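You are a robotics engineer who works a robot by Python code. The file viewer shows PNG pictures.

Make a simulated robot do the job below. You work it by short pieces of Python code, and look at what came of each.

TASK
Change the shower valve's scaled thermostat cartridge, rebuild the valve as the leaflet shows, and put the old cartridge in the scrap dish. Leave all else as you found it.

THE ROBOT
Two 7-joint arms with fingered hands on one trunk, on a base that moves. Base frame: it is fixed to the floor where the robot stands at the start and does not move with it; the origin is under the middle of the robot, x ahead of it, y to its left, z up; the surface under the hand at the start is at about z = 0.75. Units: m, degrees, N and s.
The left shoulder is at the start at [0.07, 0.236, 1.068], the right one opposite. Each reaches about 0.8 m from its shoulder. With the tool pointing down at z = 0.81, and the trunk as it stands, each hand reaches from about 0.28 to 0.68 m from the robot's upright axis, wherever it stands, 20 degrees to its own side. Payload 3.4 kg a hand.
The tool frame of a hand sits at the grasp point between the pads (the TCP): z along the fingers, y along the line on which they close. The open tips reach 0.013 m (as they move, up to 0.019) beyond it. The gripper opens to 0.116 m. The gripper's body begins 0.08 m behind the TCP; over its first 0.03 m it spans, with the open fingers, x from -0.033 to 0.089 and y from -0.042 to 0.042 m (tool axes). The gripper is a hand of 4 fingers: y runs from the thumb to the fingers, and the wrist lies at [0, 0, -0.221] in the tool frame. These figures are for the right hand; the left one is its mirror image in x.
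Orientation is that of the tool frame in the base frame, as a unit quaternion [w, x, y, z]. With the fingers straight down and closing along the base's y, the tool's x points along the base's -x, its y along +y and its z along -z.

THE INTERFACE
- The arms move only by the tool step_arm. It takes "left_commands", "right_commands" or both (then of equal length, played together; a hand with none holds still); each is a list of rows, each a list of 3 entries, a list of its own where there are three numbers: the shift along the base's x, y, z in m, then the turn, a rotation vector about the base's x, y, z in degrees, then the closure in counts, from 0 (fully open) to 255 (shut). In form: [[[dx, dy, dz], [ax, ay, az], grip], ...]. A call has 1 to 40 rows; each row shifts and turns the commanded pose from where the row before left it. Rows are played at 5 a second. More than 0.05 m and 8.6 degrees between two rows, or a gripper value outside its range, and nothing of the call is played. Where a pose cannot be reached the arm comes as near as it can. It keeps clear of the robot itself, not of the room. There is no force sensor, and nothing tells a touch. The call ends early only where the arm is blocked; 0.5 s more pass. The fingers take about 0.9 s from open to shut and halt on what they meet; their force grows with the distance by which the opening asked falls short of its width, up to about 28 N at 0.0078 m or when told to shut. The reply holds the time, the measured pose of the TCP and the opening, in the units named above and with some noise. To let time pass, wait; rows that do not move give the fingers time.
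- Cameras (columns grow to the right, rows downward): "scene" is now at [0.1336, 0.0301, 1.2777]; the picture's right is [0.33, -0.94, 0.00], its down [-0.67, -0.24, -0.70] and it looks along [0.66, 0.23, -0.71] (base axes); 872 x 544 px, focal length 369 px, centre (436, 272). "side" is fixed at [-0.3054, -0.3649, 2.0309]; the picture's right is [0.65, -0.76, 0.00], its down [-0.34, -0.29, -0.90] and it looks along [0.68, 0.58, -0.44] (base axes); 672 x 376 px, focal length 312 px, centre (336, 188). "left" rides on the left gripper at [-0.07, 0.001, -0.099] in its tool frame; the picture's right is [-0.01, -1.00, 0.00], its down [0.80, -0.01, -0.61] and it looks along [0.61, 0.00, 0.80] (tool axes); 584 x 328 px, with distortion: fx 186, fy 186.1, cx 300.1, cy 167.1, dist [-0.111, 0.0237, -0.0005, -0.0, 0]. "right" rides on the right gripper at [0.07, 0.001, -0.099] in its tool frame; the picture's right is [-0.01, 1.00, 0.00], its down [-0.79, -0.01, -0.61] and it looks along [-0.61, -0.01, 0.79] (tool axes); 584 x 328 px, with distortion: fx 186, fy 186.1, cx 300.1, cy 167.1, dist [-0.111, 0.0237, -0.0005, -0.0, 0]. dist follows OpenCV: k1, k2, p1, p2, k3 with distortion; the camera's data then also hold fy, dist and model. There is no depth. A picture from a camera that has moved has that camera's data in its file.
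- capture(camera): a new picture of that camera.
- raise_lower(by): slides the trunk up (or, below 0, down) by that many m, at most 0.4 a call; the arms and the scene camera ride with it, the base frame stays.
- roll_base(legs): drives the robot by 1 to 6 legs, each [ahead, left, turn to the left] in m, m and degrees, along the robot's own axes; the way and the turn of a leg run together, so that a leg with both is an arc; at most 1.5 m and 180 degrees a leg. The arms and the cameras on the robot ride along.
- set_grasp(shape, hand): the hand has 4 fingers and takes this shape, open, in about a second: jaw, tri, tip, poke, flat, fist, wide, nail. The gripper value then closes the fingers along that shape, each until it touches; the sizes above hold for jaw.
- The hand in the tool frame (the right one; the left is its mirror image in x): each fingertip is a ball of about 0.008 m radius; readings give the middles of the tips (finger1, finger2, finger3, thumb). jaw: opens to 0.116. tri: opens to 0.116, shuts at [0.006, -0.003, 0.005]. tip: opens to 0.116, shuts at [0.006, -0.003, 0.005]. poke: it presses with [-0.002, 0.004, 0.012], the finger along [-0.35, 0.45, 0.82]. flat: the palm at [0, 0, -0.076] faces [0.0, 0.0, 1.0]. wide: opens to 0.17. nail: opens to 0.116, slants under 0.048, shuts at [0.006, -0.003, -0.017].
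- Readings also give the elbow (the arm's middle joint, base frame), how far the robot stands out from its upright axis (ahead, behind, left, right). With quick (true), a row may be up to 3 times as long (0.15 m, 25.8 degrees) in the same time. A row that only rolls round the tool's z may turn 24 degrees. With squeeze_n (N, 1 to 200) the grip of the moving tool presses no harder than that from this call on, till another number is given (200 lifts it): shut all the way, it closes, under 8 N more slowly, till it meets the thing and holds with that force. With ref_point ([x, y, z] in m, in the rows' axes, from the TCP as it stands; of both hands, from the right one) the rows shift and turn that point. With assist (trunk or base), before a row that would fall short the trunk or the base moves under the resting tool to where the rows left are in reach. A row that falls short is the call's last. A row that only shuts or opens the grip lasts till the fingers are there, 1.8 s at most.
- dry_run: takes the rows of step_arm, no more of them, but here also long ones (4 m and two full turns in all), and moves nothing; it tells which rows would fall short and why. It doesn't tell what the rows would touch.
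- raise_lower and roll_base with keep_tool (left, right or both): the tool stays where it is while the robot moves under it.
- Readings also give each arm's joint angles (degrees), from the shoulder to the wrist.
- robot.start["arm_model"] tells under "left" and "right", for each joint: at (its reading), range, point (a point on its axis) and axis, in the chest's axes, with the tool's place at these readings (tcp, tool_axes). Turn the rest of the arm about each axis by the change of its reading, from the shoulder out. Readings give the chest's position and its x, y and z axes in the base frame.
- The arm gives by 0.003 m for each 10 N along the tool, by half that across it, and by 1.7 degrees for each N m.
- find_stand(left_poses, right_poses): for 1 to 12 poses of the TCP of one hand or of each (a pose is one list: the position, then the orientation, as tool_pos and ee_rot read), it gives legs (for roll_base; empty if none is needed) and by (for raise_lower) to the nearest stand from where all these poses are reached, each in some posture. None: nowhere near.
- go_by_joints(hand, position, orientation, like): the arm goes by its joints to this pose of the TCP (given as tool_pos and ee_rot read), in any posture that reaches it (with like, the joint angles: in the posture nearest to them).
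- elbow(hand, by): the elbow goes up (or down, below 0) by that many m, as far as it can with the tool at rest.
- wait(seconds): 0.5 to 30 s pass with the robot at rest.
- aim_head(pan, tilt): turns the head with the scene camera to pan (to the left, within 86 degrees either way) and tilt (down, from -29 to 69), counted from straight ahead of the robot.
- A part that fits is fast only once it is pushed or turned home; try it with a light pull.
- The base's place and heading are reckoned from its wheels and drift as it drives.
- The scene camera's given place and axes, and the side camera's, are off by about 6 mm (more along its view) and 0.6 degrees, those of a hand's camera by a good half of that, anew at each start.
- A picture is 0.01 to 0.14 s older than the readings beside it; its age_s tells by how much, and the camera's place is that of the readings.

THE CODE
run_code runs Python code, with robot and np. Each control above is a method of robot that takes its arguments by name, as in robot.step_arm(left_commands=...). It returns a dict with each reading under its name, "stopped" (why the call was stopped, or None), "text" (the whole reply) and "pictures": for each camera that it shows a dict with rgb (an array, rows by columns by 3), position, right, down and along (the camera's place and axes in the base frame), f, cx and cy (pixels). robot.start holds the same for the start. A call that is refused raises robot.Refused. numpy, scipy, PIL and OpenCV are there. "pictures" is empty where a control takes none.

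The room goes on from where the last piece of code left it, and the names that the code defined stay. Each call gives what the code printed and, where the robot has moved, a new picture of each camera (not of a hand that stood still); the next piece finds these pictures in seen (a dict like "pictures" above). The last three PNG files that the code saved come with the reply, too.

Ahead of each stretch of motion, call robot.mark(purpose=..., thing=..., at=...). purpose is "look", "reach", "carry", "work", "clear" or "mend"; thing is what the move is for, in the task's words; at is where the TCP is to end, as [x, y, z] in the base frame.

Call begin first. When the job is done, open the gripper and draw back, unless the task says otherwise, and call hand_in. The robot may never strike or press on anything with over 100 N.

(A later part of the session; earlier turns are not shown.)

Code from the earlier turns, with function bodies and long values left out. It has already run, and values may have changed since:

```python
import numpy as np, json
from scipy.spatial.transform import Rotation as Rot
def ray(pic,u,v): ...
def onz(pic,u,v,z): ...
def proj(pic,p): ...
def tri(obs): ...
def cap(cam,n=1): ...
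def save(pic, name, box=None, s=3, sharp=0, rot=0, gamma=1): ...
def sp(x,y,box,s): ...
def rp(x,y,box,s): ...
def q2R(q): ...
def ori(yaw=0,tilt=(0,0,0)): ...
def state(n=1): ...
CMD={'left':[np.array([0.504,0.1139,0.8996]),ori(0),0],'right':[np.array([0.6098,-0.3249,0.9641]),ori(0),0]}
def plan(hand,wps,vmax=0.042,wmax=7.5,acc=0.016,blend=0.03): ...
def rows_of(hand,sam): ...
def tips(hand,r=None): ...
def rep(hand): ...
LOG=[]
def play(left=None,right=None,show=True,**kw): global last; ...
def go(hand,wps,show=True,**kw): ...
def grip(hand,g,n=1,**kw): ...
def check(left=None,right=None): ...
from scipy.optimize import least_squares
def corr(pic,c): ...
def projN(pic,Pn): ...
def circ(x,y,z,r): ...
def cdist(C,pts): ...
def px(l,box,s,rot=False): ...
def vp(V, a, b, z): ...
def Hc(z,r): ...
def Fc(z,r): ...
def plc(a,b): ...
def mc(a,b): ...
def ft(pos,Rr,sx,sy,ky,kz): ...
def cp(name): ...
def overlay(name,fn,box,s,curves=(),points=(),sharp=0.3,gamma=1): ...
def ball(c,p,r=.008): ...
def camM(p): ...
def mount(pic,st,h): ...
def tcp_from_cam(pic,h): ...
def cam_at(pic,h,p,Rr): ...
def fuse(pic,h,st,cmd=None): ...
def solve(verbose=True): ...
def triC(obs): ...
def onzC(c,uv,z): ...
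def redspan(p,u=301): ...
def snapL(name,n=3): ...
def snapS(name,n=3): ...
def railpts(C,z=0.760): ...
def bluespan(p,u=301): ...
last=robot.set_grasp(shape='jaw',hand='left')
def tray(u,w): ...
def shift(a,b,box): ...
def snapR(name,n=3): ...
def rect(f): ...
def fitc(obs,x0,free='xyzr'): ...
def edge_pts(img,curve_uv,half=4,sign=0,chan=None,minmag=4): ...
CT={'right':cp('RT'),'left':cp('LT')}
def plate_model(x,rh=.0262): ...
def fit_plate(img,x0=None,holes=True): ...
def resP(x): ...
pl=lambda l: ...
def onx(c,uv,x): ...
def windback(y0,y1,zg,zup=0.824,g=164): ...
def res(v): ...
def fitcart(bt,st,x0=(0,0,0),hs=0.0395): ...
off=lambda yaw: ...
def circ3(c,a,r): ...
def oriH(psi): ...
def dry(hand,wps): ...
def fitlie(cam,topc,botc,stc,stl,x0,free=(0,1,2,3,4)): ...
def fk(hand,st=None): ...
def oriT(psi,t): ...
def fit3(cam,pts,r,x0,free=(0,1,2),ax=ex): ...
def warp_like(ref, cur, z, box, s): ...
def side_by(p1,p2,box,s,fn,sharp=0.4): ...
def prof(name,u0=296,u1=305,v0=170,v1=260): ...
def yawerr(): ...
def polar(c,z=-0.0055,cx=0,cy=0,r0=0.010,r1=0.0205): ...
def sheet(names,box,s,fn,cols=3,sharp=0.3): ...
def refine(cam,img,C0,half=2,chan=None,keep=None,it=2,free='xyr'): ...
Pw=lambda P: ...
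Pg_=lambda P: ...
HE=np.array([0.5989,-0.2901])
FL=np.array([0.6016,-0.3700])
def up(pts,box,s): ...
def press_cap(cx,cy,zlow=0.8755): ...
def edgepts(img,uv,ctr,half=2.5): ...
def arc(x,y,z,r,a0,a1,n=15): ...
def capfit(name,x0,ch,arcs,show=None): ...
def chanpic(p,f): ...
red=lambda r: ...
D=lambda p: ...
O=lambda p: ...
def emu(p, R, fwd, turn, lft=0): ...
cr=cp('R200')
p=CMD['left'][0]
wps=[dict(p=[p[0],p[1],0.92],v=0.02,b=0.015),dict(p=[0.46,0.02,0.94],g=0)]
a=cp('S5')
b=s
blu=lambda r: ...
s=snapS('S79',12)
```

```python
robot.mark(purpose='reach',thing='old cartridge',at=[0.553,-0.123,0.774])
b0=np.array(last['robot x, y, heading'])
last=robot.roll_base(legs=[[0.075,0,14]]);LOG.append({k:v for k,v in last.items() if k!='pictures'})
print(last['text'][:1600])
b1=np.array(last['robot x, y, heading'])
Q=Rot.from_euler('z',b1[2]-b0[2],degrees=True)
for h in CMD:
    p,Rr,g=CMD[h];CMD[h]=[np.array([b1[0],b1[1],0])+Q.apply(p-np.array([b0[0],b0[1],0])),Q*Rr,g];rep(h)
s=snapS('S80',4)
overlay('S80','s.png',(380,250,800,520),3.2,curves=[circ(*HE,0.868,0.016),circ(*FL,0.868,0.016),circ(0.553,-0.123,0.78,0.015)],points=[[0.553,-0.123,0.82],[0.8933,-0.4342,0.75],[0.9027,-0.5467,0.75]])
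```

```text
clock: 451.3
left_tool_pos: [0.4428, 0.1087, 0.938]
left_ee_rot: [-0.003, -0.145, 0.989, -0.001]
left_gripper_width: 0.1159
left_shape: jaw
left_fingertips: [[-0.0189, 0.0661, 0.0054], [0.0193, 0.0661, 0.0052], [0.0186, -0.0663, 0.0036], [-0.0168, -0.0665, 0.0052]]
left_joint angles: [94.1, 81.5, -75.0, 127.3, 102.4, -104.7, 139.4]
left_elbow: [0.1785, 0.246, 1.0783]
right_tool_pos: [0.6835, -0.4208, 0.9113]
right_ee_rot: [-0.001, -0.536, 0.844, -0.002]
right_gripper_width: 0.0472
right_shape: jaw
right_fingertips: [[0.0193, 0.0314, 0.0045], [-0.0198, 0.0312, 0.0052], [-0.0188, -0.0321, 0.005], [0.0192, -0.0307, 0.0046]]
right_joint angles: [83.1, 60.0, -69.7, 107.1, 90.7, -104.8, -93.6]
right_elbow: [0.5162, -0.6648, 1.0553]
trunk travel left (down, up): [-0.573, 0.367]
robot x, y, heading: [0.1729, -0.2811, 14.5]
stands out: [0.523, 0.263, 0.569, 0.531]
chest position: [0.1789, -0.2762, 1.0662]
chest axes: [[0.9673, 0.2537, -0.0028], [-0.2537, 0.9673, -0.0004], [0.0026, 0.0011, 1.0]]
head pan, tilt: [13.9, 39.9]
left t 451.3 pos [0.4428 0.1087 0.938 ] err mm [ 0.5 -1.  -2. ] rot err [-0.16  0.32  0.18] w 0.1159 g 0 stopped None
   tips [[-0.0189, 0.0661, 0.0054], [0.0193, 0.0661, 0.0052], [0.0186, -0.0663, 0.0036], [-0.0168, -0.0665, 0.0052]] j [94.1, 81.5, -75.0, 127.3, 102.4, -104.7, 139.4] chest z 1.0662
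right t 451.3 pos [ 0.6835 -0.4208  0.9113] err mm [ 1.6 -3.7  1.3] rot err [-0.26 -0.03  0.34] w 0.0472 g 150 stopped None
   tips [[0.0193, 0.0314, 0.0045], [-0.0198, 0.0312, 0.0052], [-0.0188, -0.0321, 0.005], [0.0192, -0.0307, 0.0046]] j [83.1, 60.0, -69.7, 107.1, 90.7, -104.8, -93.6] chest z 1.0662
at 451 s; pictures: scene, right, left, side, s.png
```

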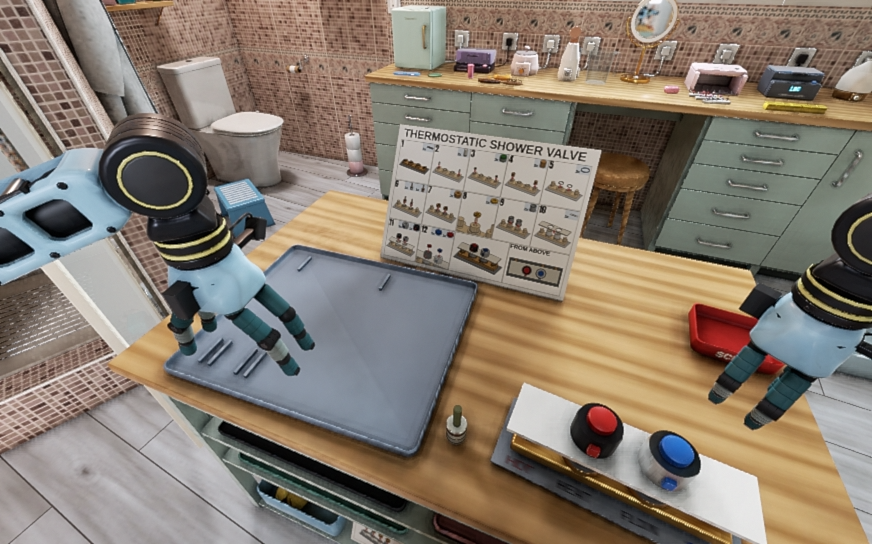

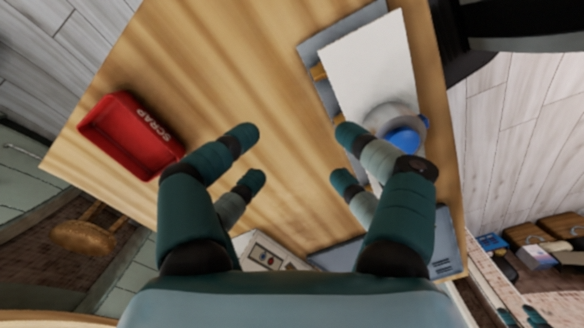

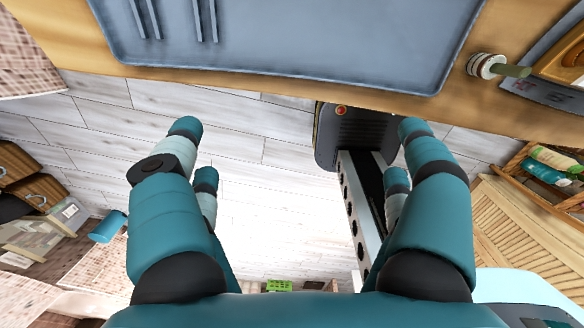

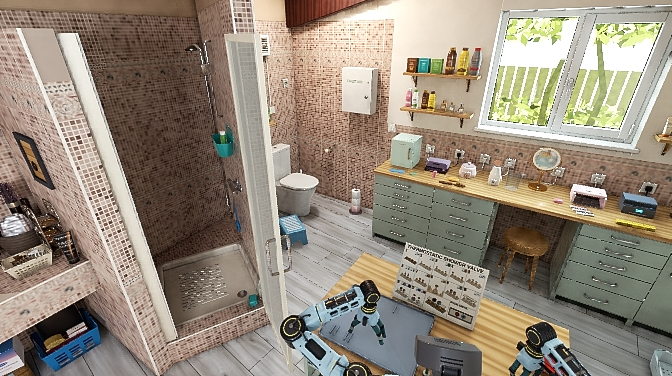

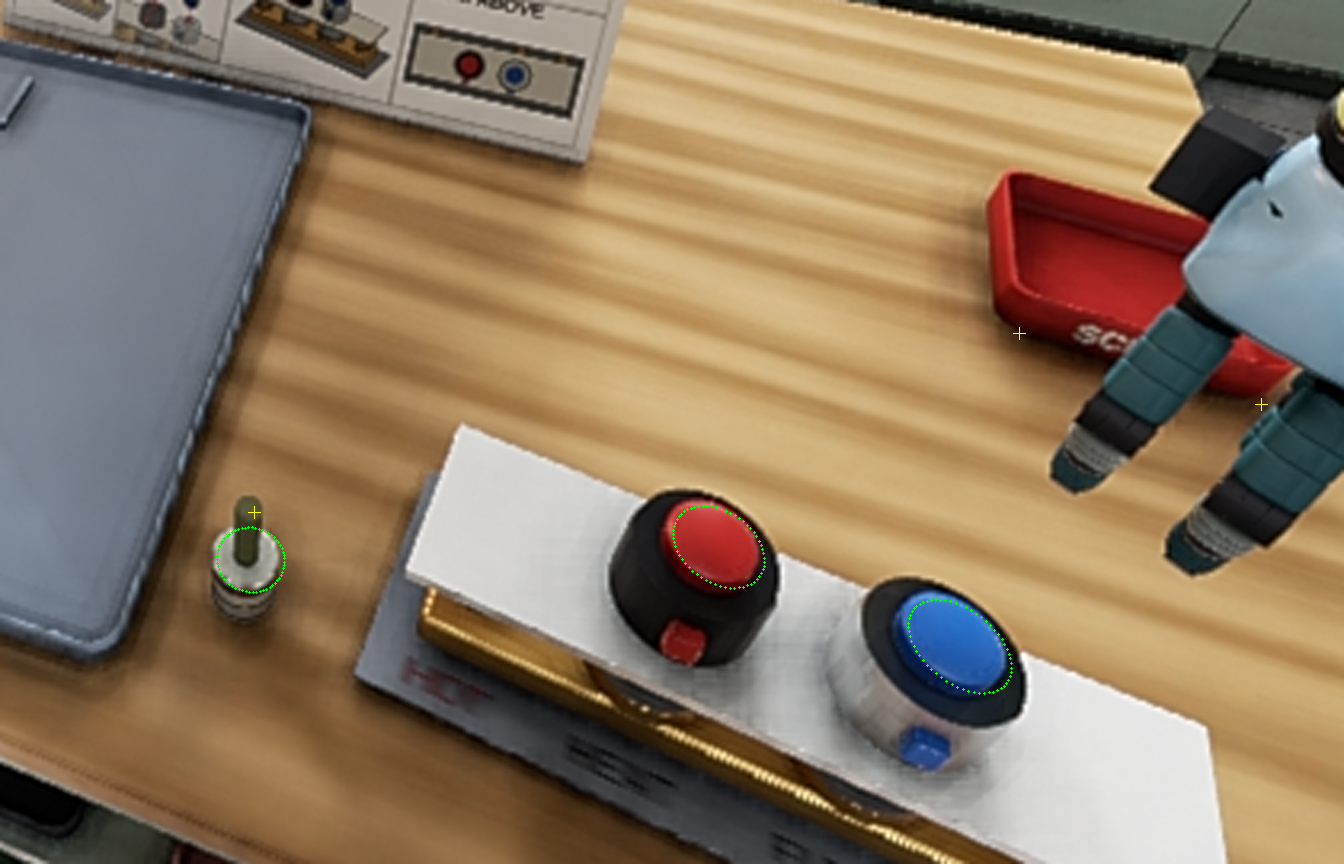

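```python
RP=oriT(65,15);dP=np.array([np.cos(np.radians(65)),np.sin(np.radians(65))])
OC2=np.array([0.553,-0.1205])
t=OC2-0.001*dP
wpsP=[dict(p=[t[0],t[1],0.915],R=RP,g=175,b=0.035),dict(p=[t[0],t[1],0.812],v=0.022)]
samP=plan('right',wpsP,vmax=0.042,acc=0.014)
print([np.round(s[0],3) for s in samP])
check(right=samP)
for til in (15,18,20,22):
    print(til)
    dry('right',[([t[0],t[1],0.9],RP,175),([t[0],t[1],0.773],RP,175),([t[0]+0.02,t[1],0.88],RP,175),([0.76,-0.3,0.88],oriT(35,18),175),([0.925,-0.475,0.835],oriT(2,til+4),175),([0.942,-0.478,0.778],oriT(2,til),175)])
```

```text
[array([ 0.678, -0.409,  0.91 ]), array([ 0.669, -0.389,  0.91 ]), array([ 0.655, -0.356,  0.911]), array([ 0.639, -0.318,  0.912]), array([ 0.622, -0.281,  0.912]), array([ 0.606, -0.243,  0.913]), array([ 0.589, -0.205,  0.914]), array([ 0.573, -0.167,  0.914]), array([ 0.56 , -0.137,  0.912]), array([ 0.554, -0.126,  0.901]), array([ 0.553, -0.122,  0.884]), array([ 0.553, -0.121,  0.862]), array([ 0.553, -0.121,  0.841]), array([ 0.553, -0.121,  0.821]), array([ 0.553, -0.121,  0.812])]
every row is in reach
right fingertips at the last pose, as now bent (base frame): [[0.519, -0.128, 0.804], [0.534, -0.095, 0.814], [0.592, -0.121, 0.814], [0.575, -0.154, 0.804]]
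15
right hand would fall short: row 6 (row 6: the arm is stretched; short by 0.008 m and 1.0 degrees; no clear posture reaches the last pose from here; it does with the base 0.1 m ahead and 0.0 to the left; it does with the tool turned by [1.0, -15.0, 0.0] degrees about the base axes; with assist the robot looks for a place from which the rows are in reach)
right fingertips at the last pose, as now bent (base frame): [[0.926, -0.451, 0.77], [0.962, -0.45, 0.78], [0.965, -0.513, 0.78], [0.928, -0.513, 0.77]]
18
every row is in reach
right fingertips at the last pose, as now bent (base frame): [[0.926, -0.451, 0.769], [0.962, -0.45, 0.781], [0.965, -0.513, 0.781], [0.928, -0.513, 0.769]]
20
every row is in reach
right fingertips at the last pose, as now bent (base frame): [[0.926, -0.451, 0.769], [0.962, -0.45, 0.781], [0.965, -0.513, 0.782], [0.929, -0.513, 0.769]]
22
every row is in reach
right fingertips at the last pose, as now bent (base frame): [[0.927, -0.451, 0.768], [0.962, -0.45, 0.782], [0.965, -0.513, 0.782], [0.929, -0.513, 0.768]]
at 451 s; pictures: scene, side
```

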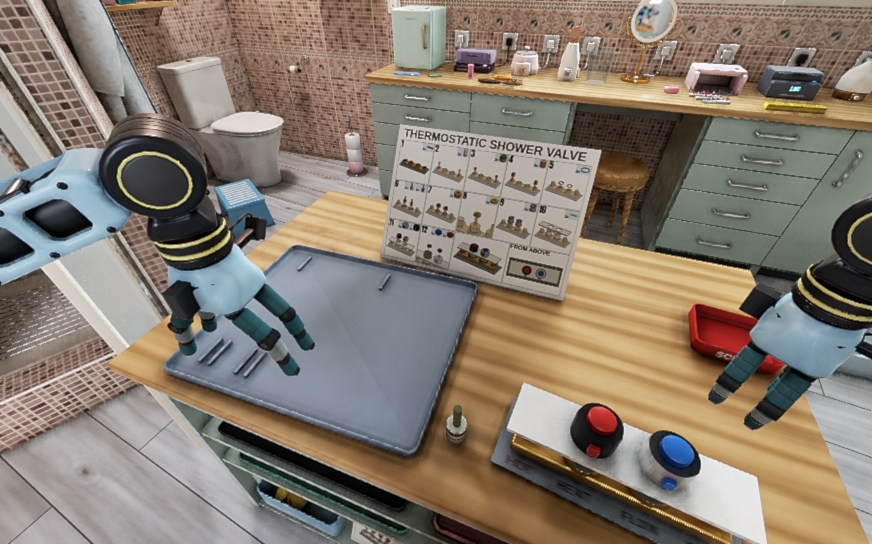

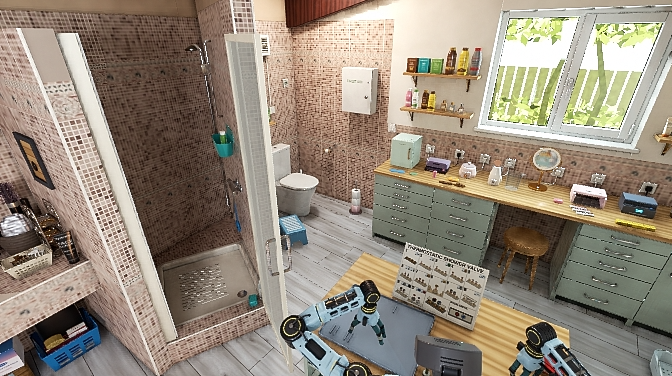

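```python
s=cp('S80')
pc=[onzC(s,up([p],(380,250),3.2)[0],0.8235) for p in [(407,576),(461,426)]];print('plate left corners',np.round(pc,3))
assert max(pc[0][1],pc[1][1])<-0.186
play(right=samP)
c=snapR('R201',3);s=snapS('S81',3)
cr_=dict(CT['right']);cr_['rgb']=c['rgb']
overlay('R201','r.png',(220,40,380,200),6,curves=[circ(*OC2,0.78,0.015),circ(*OC2,0.75,0.015),circ(*OC2,0.8234,0.006)])
save(s,'s.png',(390,340,560,480),6,sharp=0.4)
```

```text
plate left corners [[ 0.556 -0.19   0.824]
 [ 0.633 -0.187  0.824]]
right t 455.1 pos [ 0.5545 -0.1255  0.8151] err mm [ 1.9 -4.1  3.1] rot err [-0.35  0.06  0.12] w 0.0365 g 175 stopped None
   tips [[0.018, 0.0258, 0.0048], [-0.0186, 0.0261, 0.0046], [-0.0192, -0.0271, 0.0048], [0.0191, -0.0272, 0.0052]] j [76.2, 18.3, -83.7, 108.4, 68.9, -84.3, -51.8] chest z 1.0645
at 455 s; pictures: scene, right, side, r.png, s.png
```

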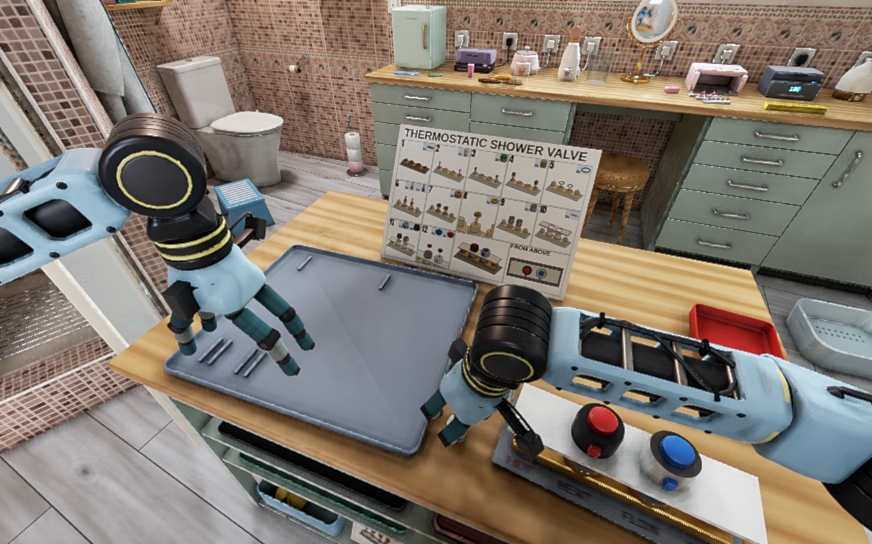

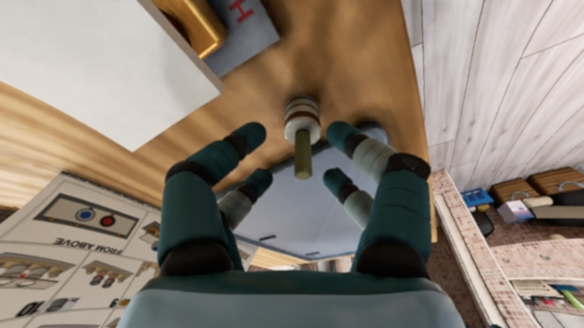

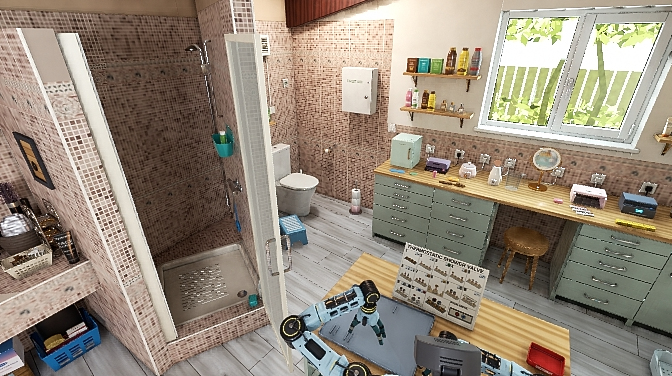

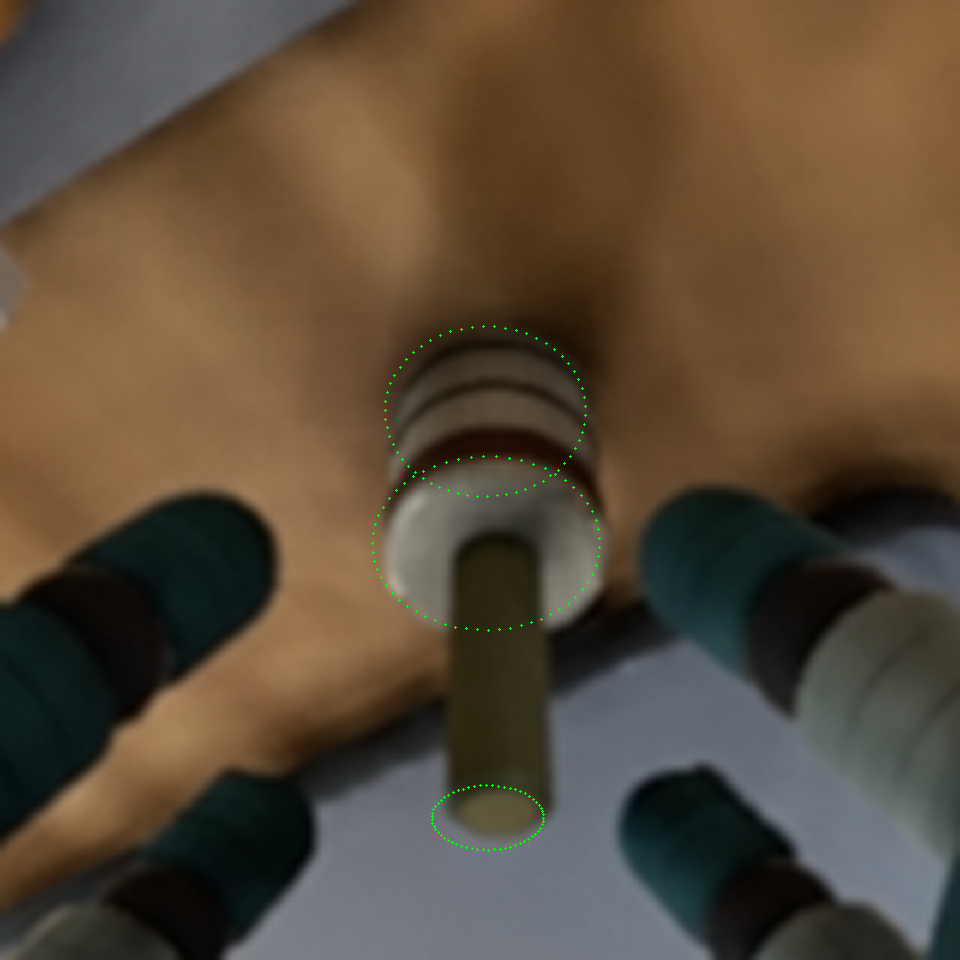

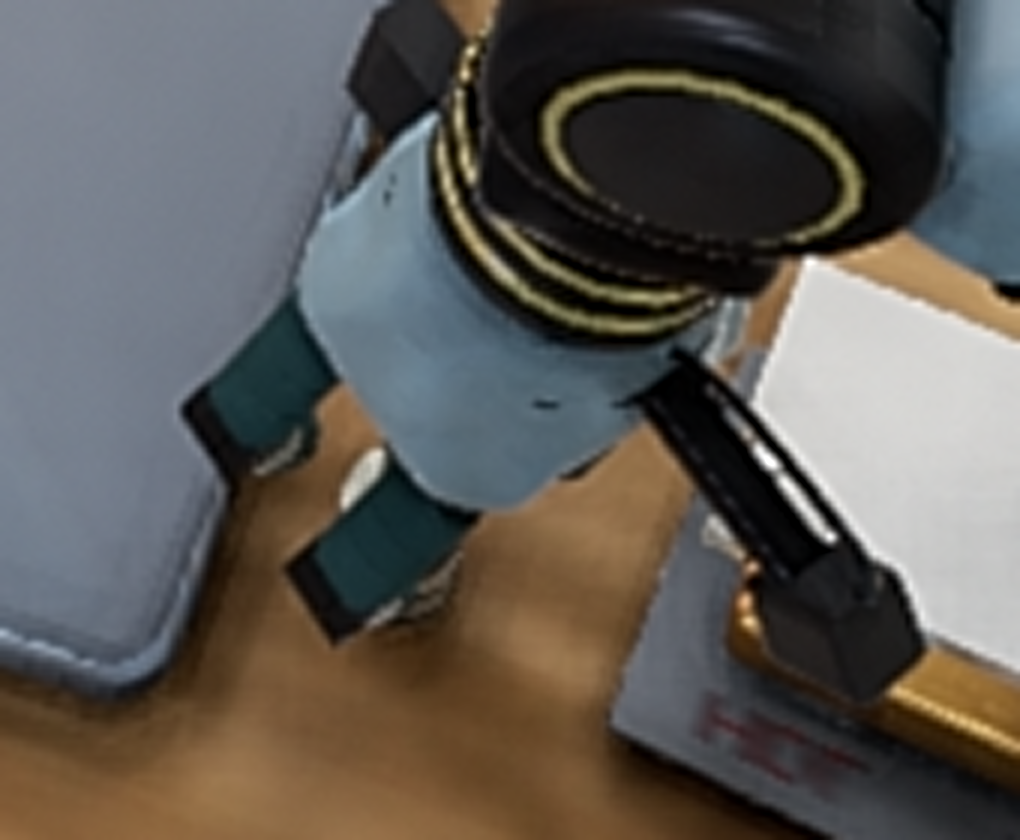

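```python
c=cp('R201');cr_=dict(CT['right']);cr_['rgb']=c['rgb']
Rt=q2R(last['right_ee_rot'])
# camera in a level frame centred on the TCP
def level(cam,Rr):
    q=dict(cam)
    for k in ('position','right','down','along'): q[k]=Rr.apply(np.array(cam[k]))
    return q
cl=level(cr_,RP)
top=up([(385,550),(398,500),(440,468),(497,458),(555,470),(595,505),(607,555),(592,605),(560,628),(440,627),(400,595)],(220,40),6)
for dz in (-0.035,-0.033,-0.031): print(dz,fitc([(cl,top)],[0,0,dz,0.015],'xyr'))
print('stem top',onzC(cl,up([(500,812)],(220,40),6)[0],0.8234-0.8145))
# finger tips overlay
tips=np.array(last['right_fingertips'])
overlay(cr_,'r.png',(140,80,460,260),4,points=list(tips))
def onx(cam,uv,x):
    p0=np.array(cam['position']);p1=onzC(cam,uv,0.0);d=p1-p0;return p0+d*(x-p0[0])/d[0]
k=onx(cr_,(163,182),0.019);print('knuckle outer (tool)',k, 'base at grasp',np.array([*OC2,0.773])+RP.apply(k))
print('plate corners (level frame)',onzC(cl,(222,94),0.8235-0.8145),onzC(cl,(133,152),0.8235-0.8145), 'knuckle',RP.apply(k))
```

```text
-0.035 (array([-0.0015,  0.0061, -0.035 ,  0.0156]), 0.61)
-0.033 (array([-0.0023,  0.0045, -0.033 ,  0.0153]), 0.61)
-0.031 (array([-0.003 ,  0.0029, -0.031 ,  0.0151]), 0.61)
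stem top [-0.0026  0.0036  0.0089]
knuckle outer (tool) [ 0.019  -0.0606 -0.0409] base at grasp [ 0.5957 -0.1723  0.8076]
plate corners (level frame) [ 0.0033 -0.0634  0.009 ] [ 0.079  -0.0611  0.009 ] knuckle [ 0.0427 -0.0518  0.0346]
at 455 s; pictures: r.png
```

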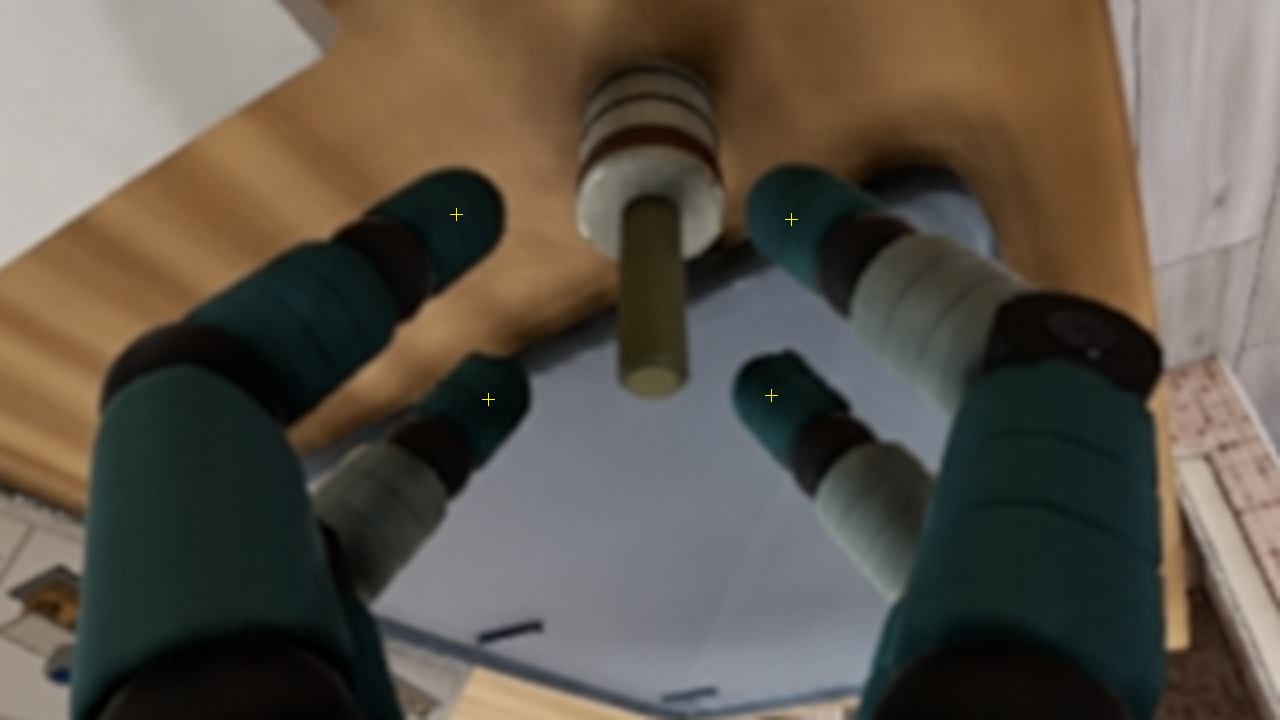

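```python
RP=oriT(72,15);dP=np.array([np.cos(np.radians(72)),np.sin(np.radians(72))])
t=CMD['right'][0][:2]+np.array([-0.0024,0.0042])-0.001*dP
go('right',[dict(p=[t[0],t[1],0.80],R=RP,g=185,v=0.010,b=0.005),dict(p=[t[0],t[1],0.772],g=190,v=0.010)],acc=0.008)
c=snapR('R202',3)
cr_=dict(CT['right']);cr_['rgb']=c['rgb'];cl=level(cr_,RP)
zt=last['right_tool_pos'][2]
overlay(cl,'r.png',(220,70,380,260),5,curves=[circ(0.001*dP[0],0.001*dP[1],0.782-zt,0.015),circ(0.001*dP[0],0.001*dP[1],0.75-zt,0.015),circ(0.001*dP[0],0.001*dP[1],0.8234-zt,0.006)])
```

```text
right t 456.5 pos [ 0.551  -0.1214  0.7742] err mm [ 1.1 -3.2  2.2] rot err [-0.31 -0.16  0.25] w 0.0302 g 190 stopped None
   tips [[0.0198, 0.023, 0.0037], [-0.0191, 0.0222, 0.0041], [-0.0194, -0.0226, 0.0043], [0.0196, -0.0235, 0.0035]] j [72.8, 18.1, -87.3, 106.3, 65.7, -79.2, -59.5] chest z 1.0645
at 457 s; pictures: scene, right, side, r.png
```

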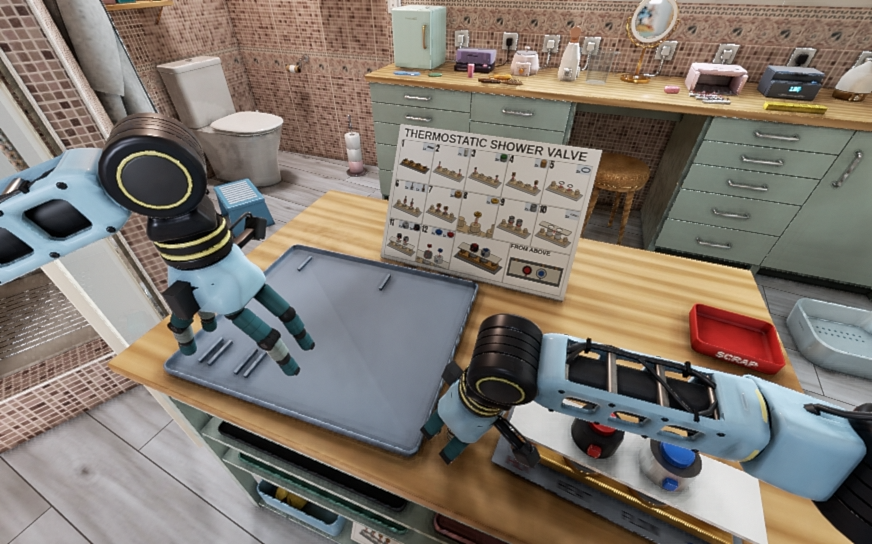

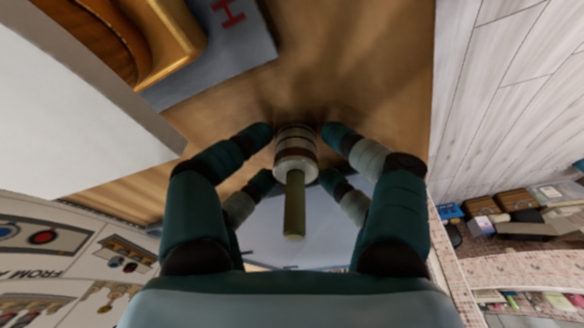

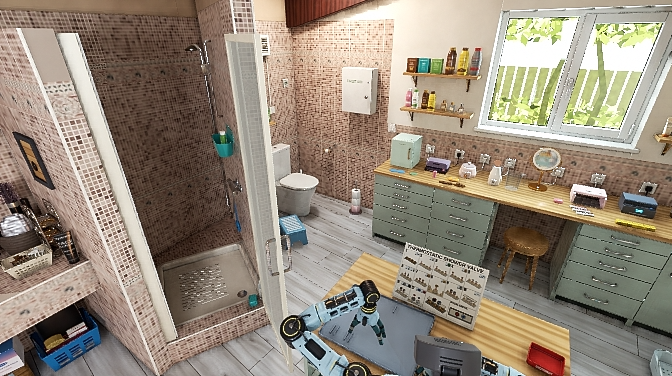

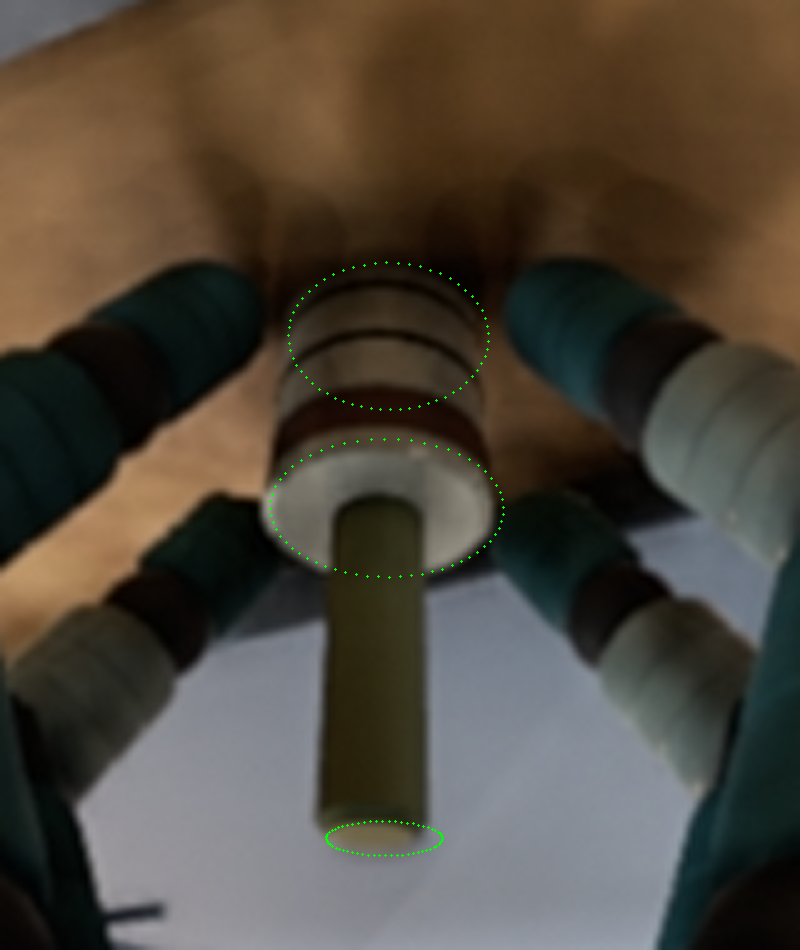

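```python
grip('right',255,squeeze_n=10)
c=snapR('R203',3)
robot.mark(purpose='carry',thing='old cartridge',at=[0.942,-0.478,0.778])
p=CMD['right'][0]
go('right',[dict(p=[p[0],p[1],0.784],v=0.005)],acc=0.004)
c=snapR('R204',3)
sheet(['R202','R203','R204'],(235,90,355,260),4,'r.png',3)
```

```text
right t 458.4 pos [ 0.551  -0.1215  0.7739] err mm [ 1.1 -3.3  1.9] rot err [-0.32 -0.31  0.14] w 0.0067 g 255 stopped None
   tips [[0.0194, 0.0092, 0.0026], [-0.0195, 0.0059, 0.0034], [-0.0193, -0.0069, 0.0031], [0.0184, -0.0092, 0.0037]] j [72.8, 18.1, -87.3, 106.3, 65.7, -79.2, -59.5] chest z 1.0645
right t 459.6 pos [ 0.5525 -0.1211  0.7876] err mm [ 2.6 -2.9  3.6] rot err [-0.23 -0.24  0.15] w 0.0053 g 255 stopped None
   tips [[0.0194, 0.0069, 0.0027], [-0.0195, 0.0059, 0.0034], [-0.0193, -0.0069, 0.0031], [0.0185, -0.0084, 0.0029]] j [74.7, 18.1, -87.0, 106.4, 67.6, -79.6, -59.4] chest z 1.0654
at 460 s; pictures: scene, right, side, r.png
```

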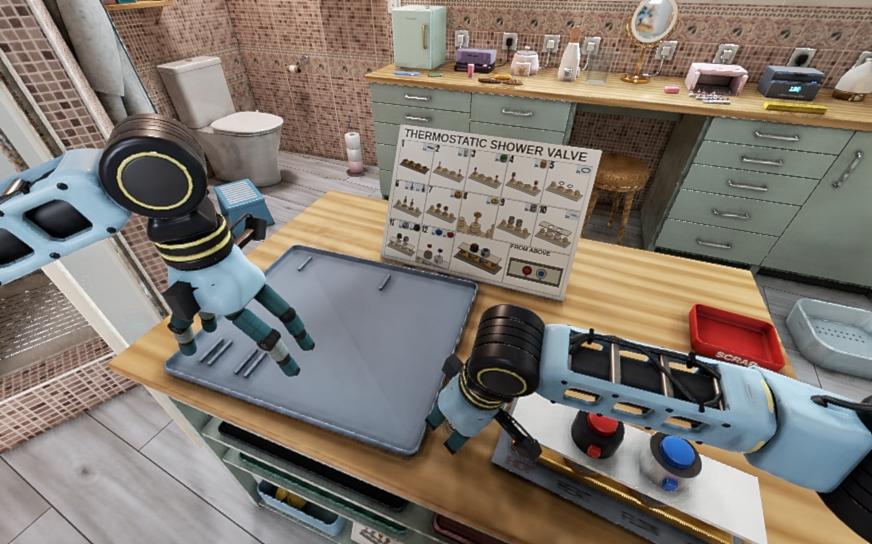

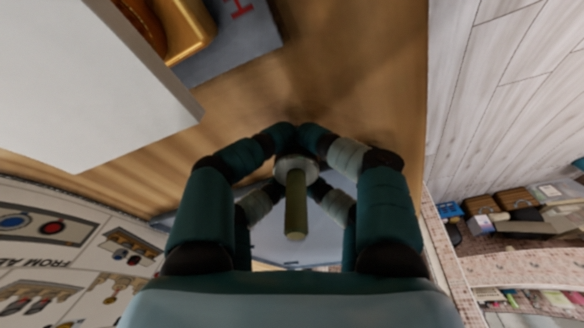

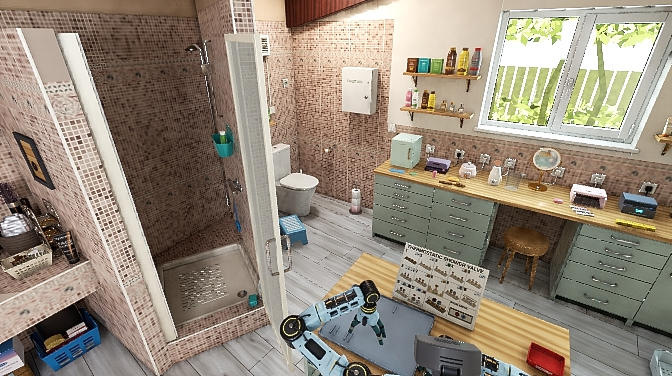

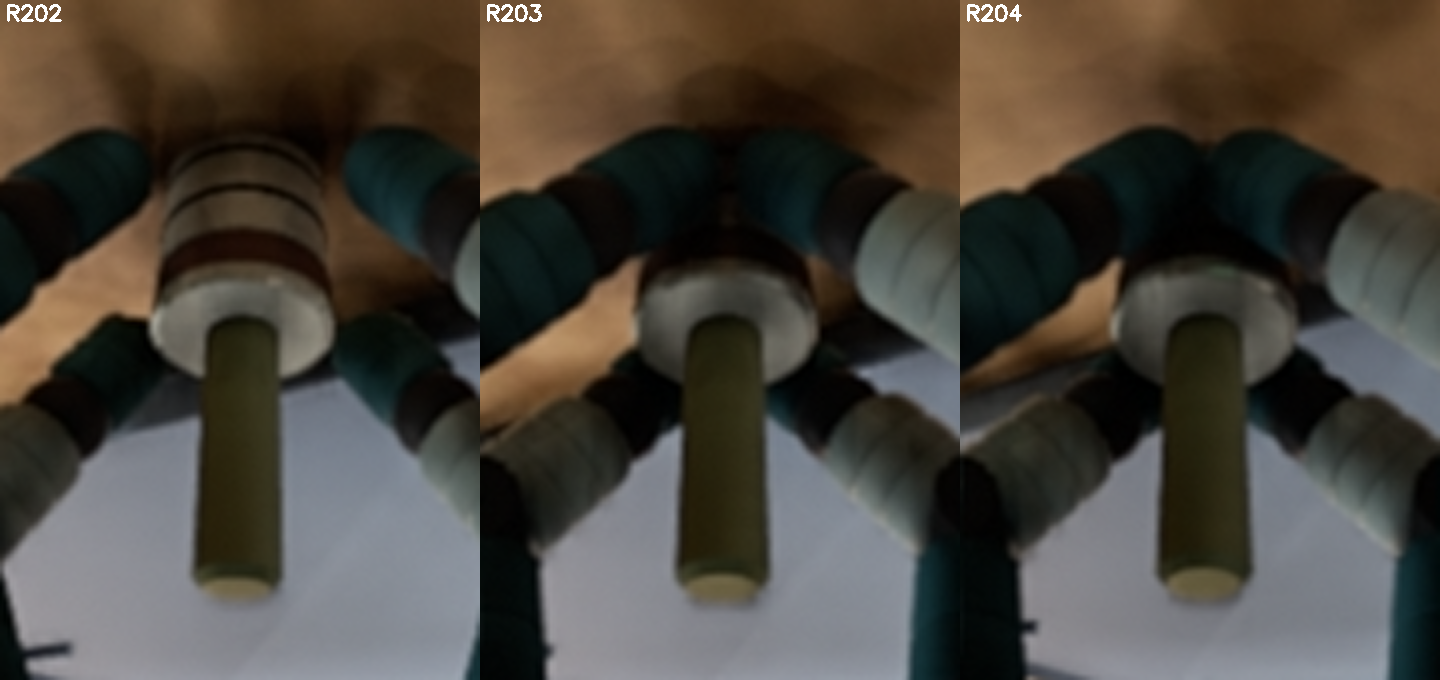

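```python
p=CMD['right'][0]
wps=[dict(p=[p[0]+0.002,p[1]+0.002,0.865],v=0.016,b=0.02),dict(p=[0.73,-0.19,0.865],R=oriT(50,16),b=0.06),dict(p=[0.934,-0.472,0.85],R=oriT(4,20),b=0.02),dict(p=[0.939,-0.476,0.812],R=oriT(3,20),v=0.012)]
sam=plan('right',wps,vmax=0.030,acc=0.005)
print(len(sam))
r=robot.dry_run(right_commands=rows_of('right',sam));print(r['text'][:600])
assert 'every row is in reach' in r['text']
play(right=sam)
c=snapR('R205',3);s=snapS('S82',3)
sheet(['R204','R205'],(235,90,355,260),4,'r.png',2)
save(c,'r2.png',(150,0,450,260),4,sharp=0.3,gamma=0.8)
save(s,'s.png',(660,240,840,400),6,sharp=0.4)
```

```text
31
every row is in reach
right fingertips at the last pose, as now bent (base frame): [[0.924, -0.474, 0.804], [0.96, -0.473, 0.817], [0.96, -0.486, 0.817], [0.925, -0.489, 0.804]]
right t 467.0 pos [ 0.9412 -0.4802  0.8154] err mm [ 2.2 -4.2  3.4] rot err [-0.13  0.07  0.35] w 0.0045 g 255 stopped None
   tips [[0.0195, 0.0059, 0.003], [-0.0188, 0.0047, 0.0037], [-0.0193, -0.0069, 0.0031], [0.0181, -0.0072, 0.0032]] j [78.8, 34.8, -71.7, 41.0, 69.2, -71.6, -73.3] chest z 1.0659
at 467 s; pictures: scene, right, side, r.png, r2.png, s.png
```

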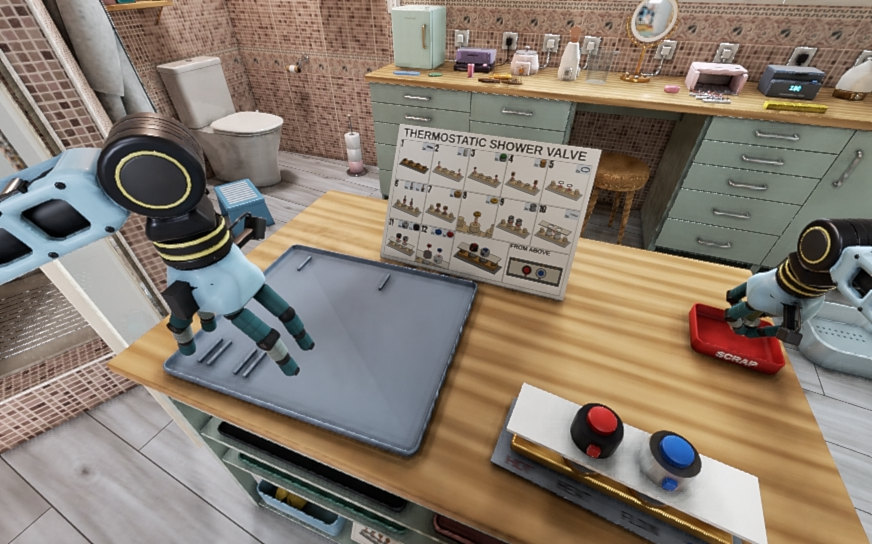

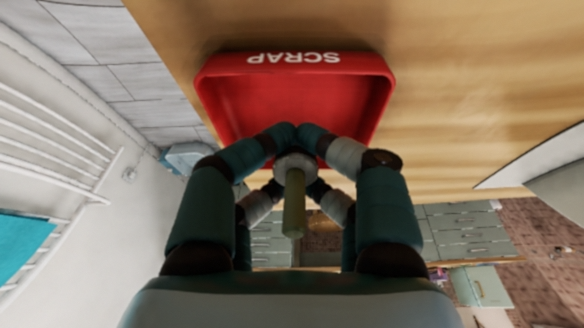

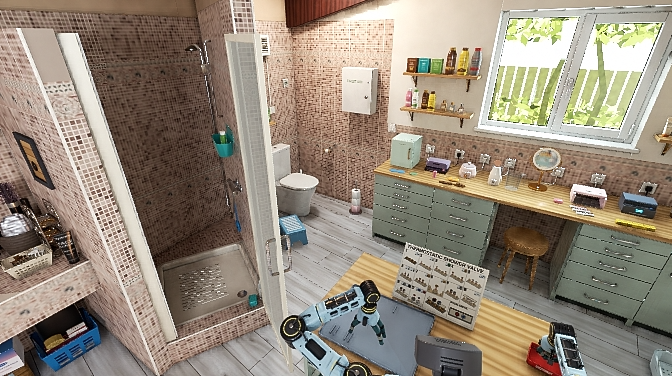

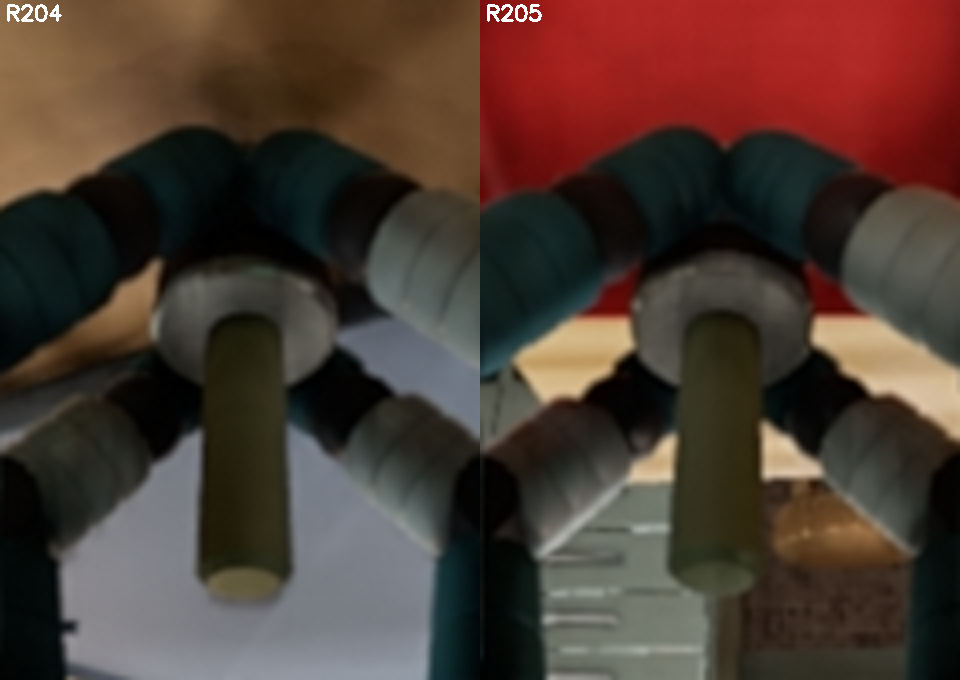

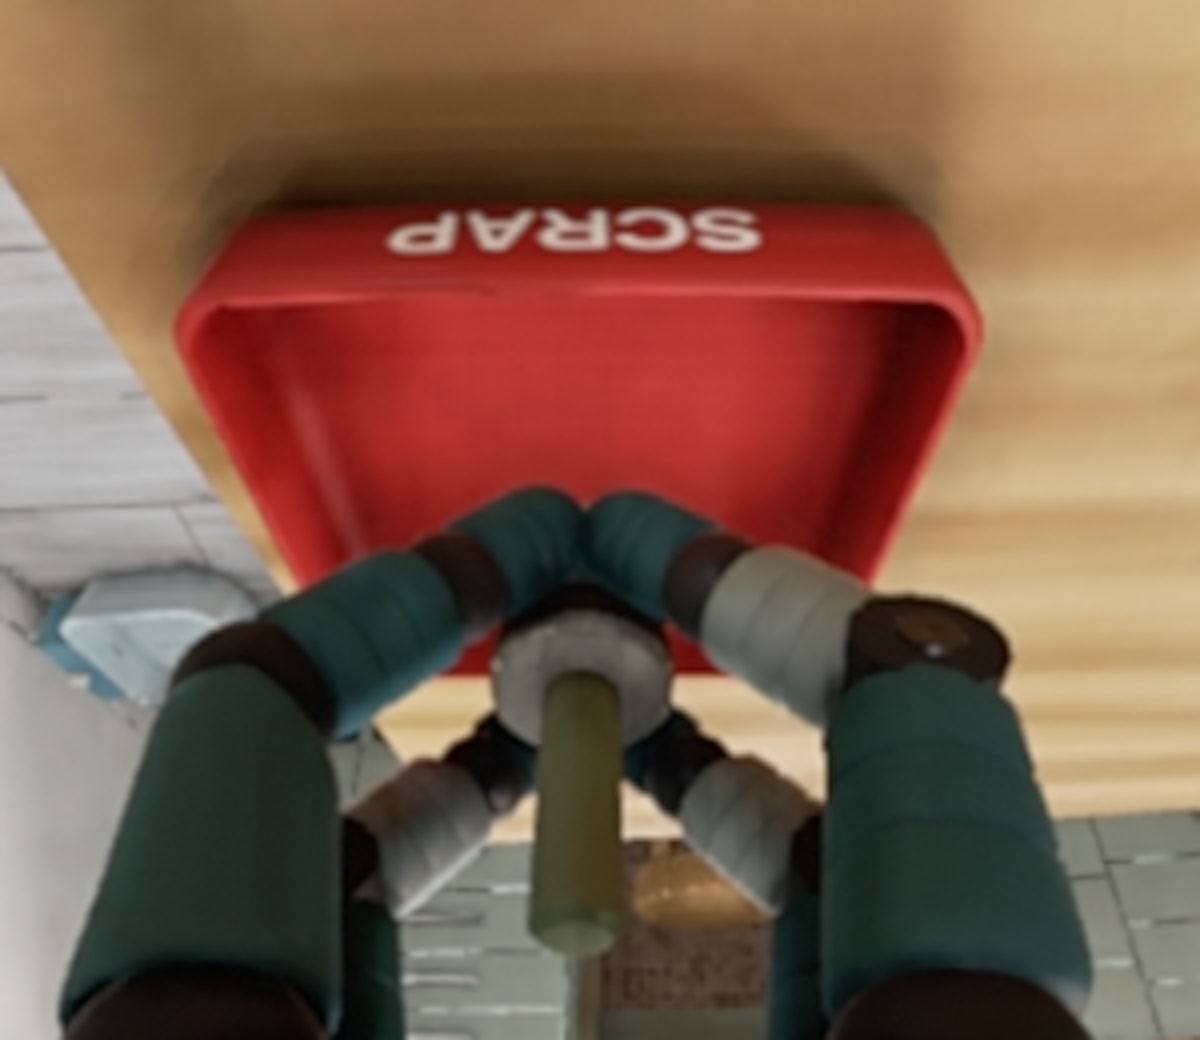

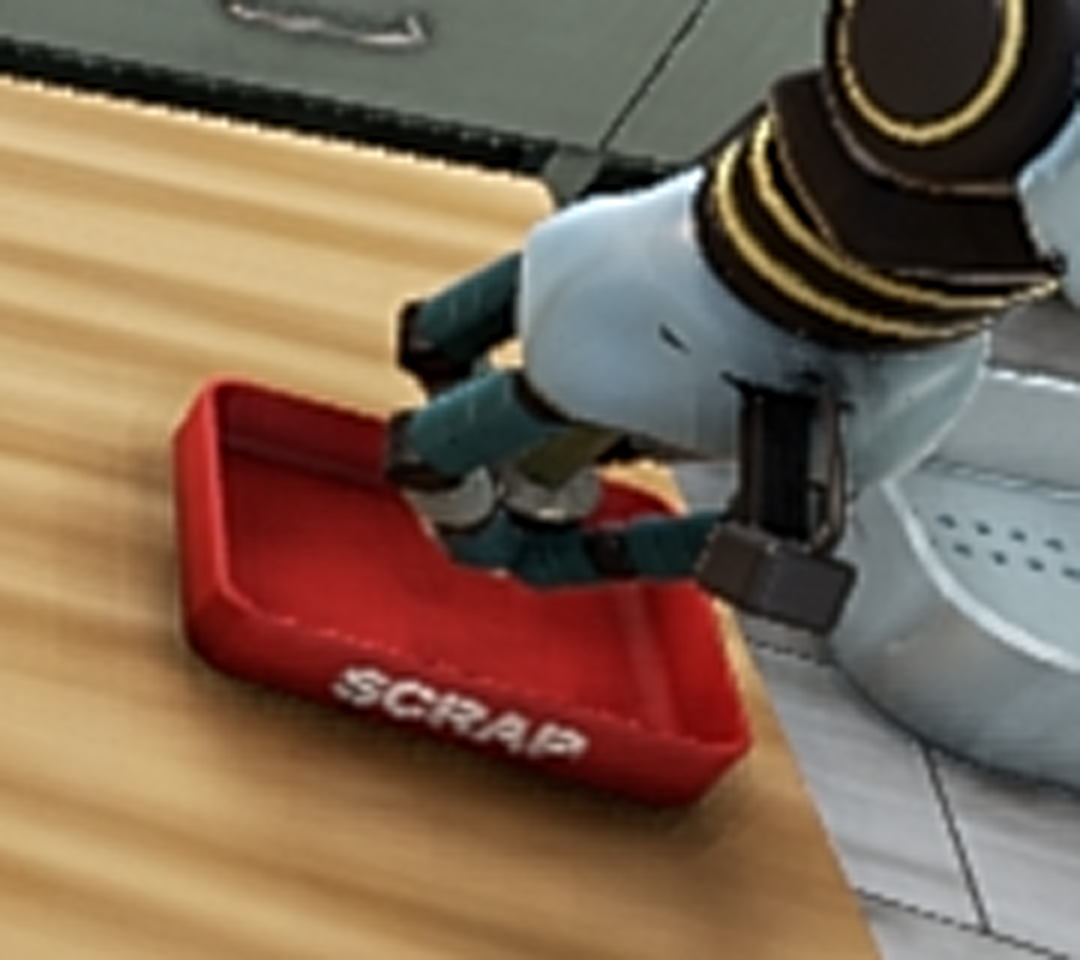

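```python
c=cp('R205');cr_=dict(CT['right']);cr_['rgb']=c['rgb'];Rn=CMD['right'][1];cl=level(cr_,Rn)
zt=0.815
U=lambda p:up([p],(150,0),4)[0]
print('base near',onzC(cl,U((580,203)),0.75-zt))
for h in (0.776,0.78,0.784):
    print(h,'near rim inner',np.round(onzC(cl,U((580,292)),h-zt),4),'far rim',np.round(onzC(cl,U((690,675)),h-zt),4),'sides',np.round(onzC(cl,U((250,480)),h-zt),3),np.round(onzC(cl,U((905,480)),h-zt),3))
# lean of the cartridge: fit body-top disc and stem tip in the tool frame
def sil(name,box,s,toppts,tippts):
    tp=up(toppts,box,s);ti=up(tippts,box,s)
    def res(v):
        c0=np.array([v[0],v[1],v[2]]);a=np.array([np.sin(v[3]),v[4],-np.cos(v[3])]);a/=np.linalg.norm(a)
        return np.concatenate([cdist(projN(cr_,circ3(c0,a,0.015)),tp),cdist(projN(cr_,circ3(c0+0.040*a,a,0.0055)),ti)])
    r=least_squares(res,[0,0,-0.008,-0.2,0],x_scale=[.001,.001,.001,.02,.02]);return np.round(r.x[:3],4),np.degrees(r.x[3]),np.sqrt(np.mean(r.fun**2))
print(sil('R205',(150,0),4,[(491,680),(505,635),(540,615),(585,609),(630,617),(662,645),(673,685),(660,722),(630,743),(515,725)],[(528,920),(545,945),(575,955),(605,945),(620,920)]))
print(sil('R202',(220,70),5,[(262,510),(285,462),(330,442),(380,438),(430,445),(475,470),(497,510),(480,552),(440,573),(300,562)],[(318,820),(340,845),(375,852),(410,845),(430,820)]))
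for til,x in ((20,0.941),(19,0.939),(18,0.937)):
    dry('right',[([x,-0.476,0.776],oriT(3,til),255)])
```

```text
base near [-0.0421 -0.0034 -0.065 ]
0.776 near rim inner [-0.0402 -0.003  -0.039 ] far rim [ 0.0687  0.0295 -0.039 ] sides [ 0.    -0.067 -0.039] [-0.005  0.062 -0.039]
0.78 near rim inner [-0.0425 -0.003  -0.035 ] far rim [ 0.0624  0.0283 -0.035 ] sides [-0.004 -0.065 -0.035] [-0.008  0.059 -0.035]
0.784 near rim inner [-0.0448 -0.003  -0.031 ] far rim [ 0.0561  0.0272 -0.031 ] sides [-0.007 -0.063 -0.031] [-0.012  0.057 -0.031]
(array([ 0.0012, -0.0009, -0.011 ]), np.float64(-6.4817701624405695), np.float64(0.7957078239709718))
(array([-0.0021, -0.0009, -0.0091]), np.float64(-12.109056507359576), np.float64(0.48196696779554316))
every row is in reach
right fingertips at the last pose, as now bent (base frame): [[0.926, -0.475, 0.768], [0.962, -0.474, 0.781], [0.962, -0.486, 0.781], [0.927, -0.488, 0.768]]
every row is in reach
right fingertips at the last pose, as now bent (base frame): [[0.924, -0.475, 0.769], [0.96, -0.474, 0.781], [0.96, -0.486, 0.781], [0.925, -0.488, 0.769]]
every row is in reach
right fingertips at the last pose, as now bent (base frame): [[0.922, -0.475, 0.769], [0.958, -0.474, 0.781], [0.958, -0.486, 0.781], [0.922, -0.488, 0.769]]
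at 467 s; pictures: scene, side
```

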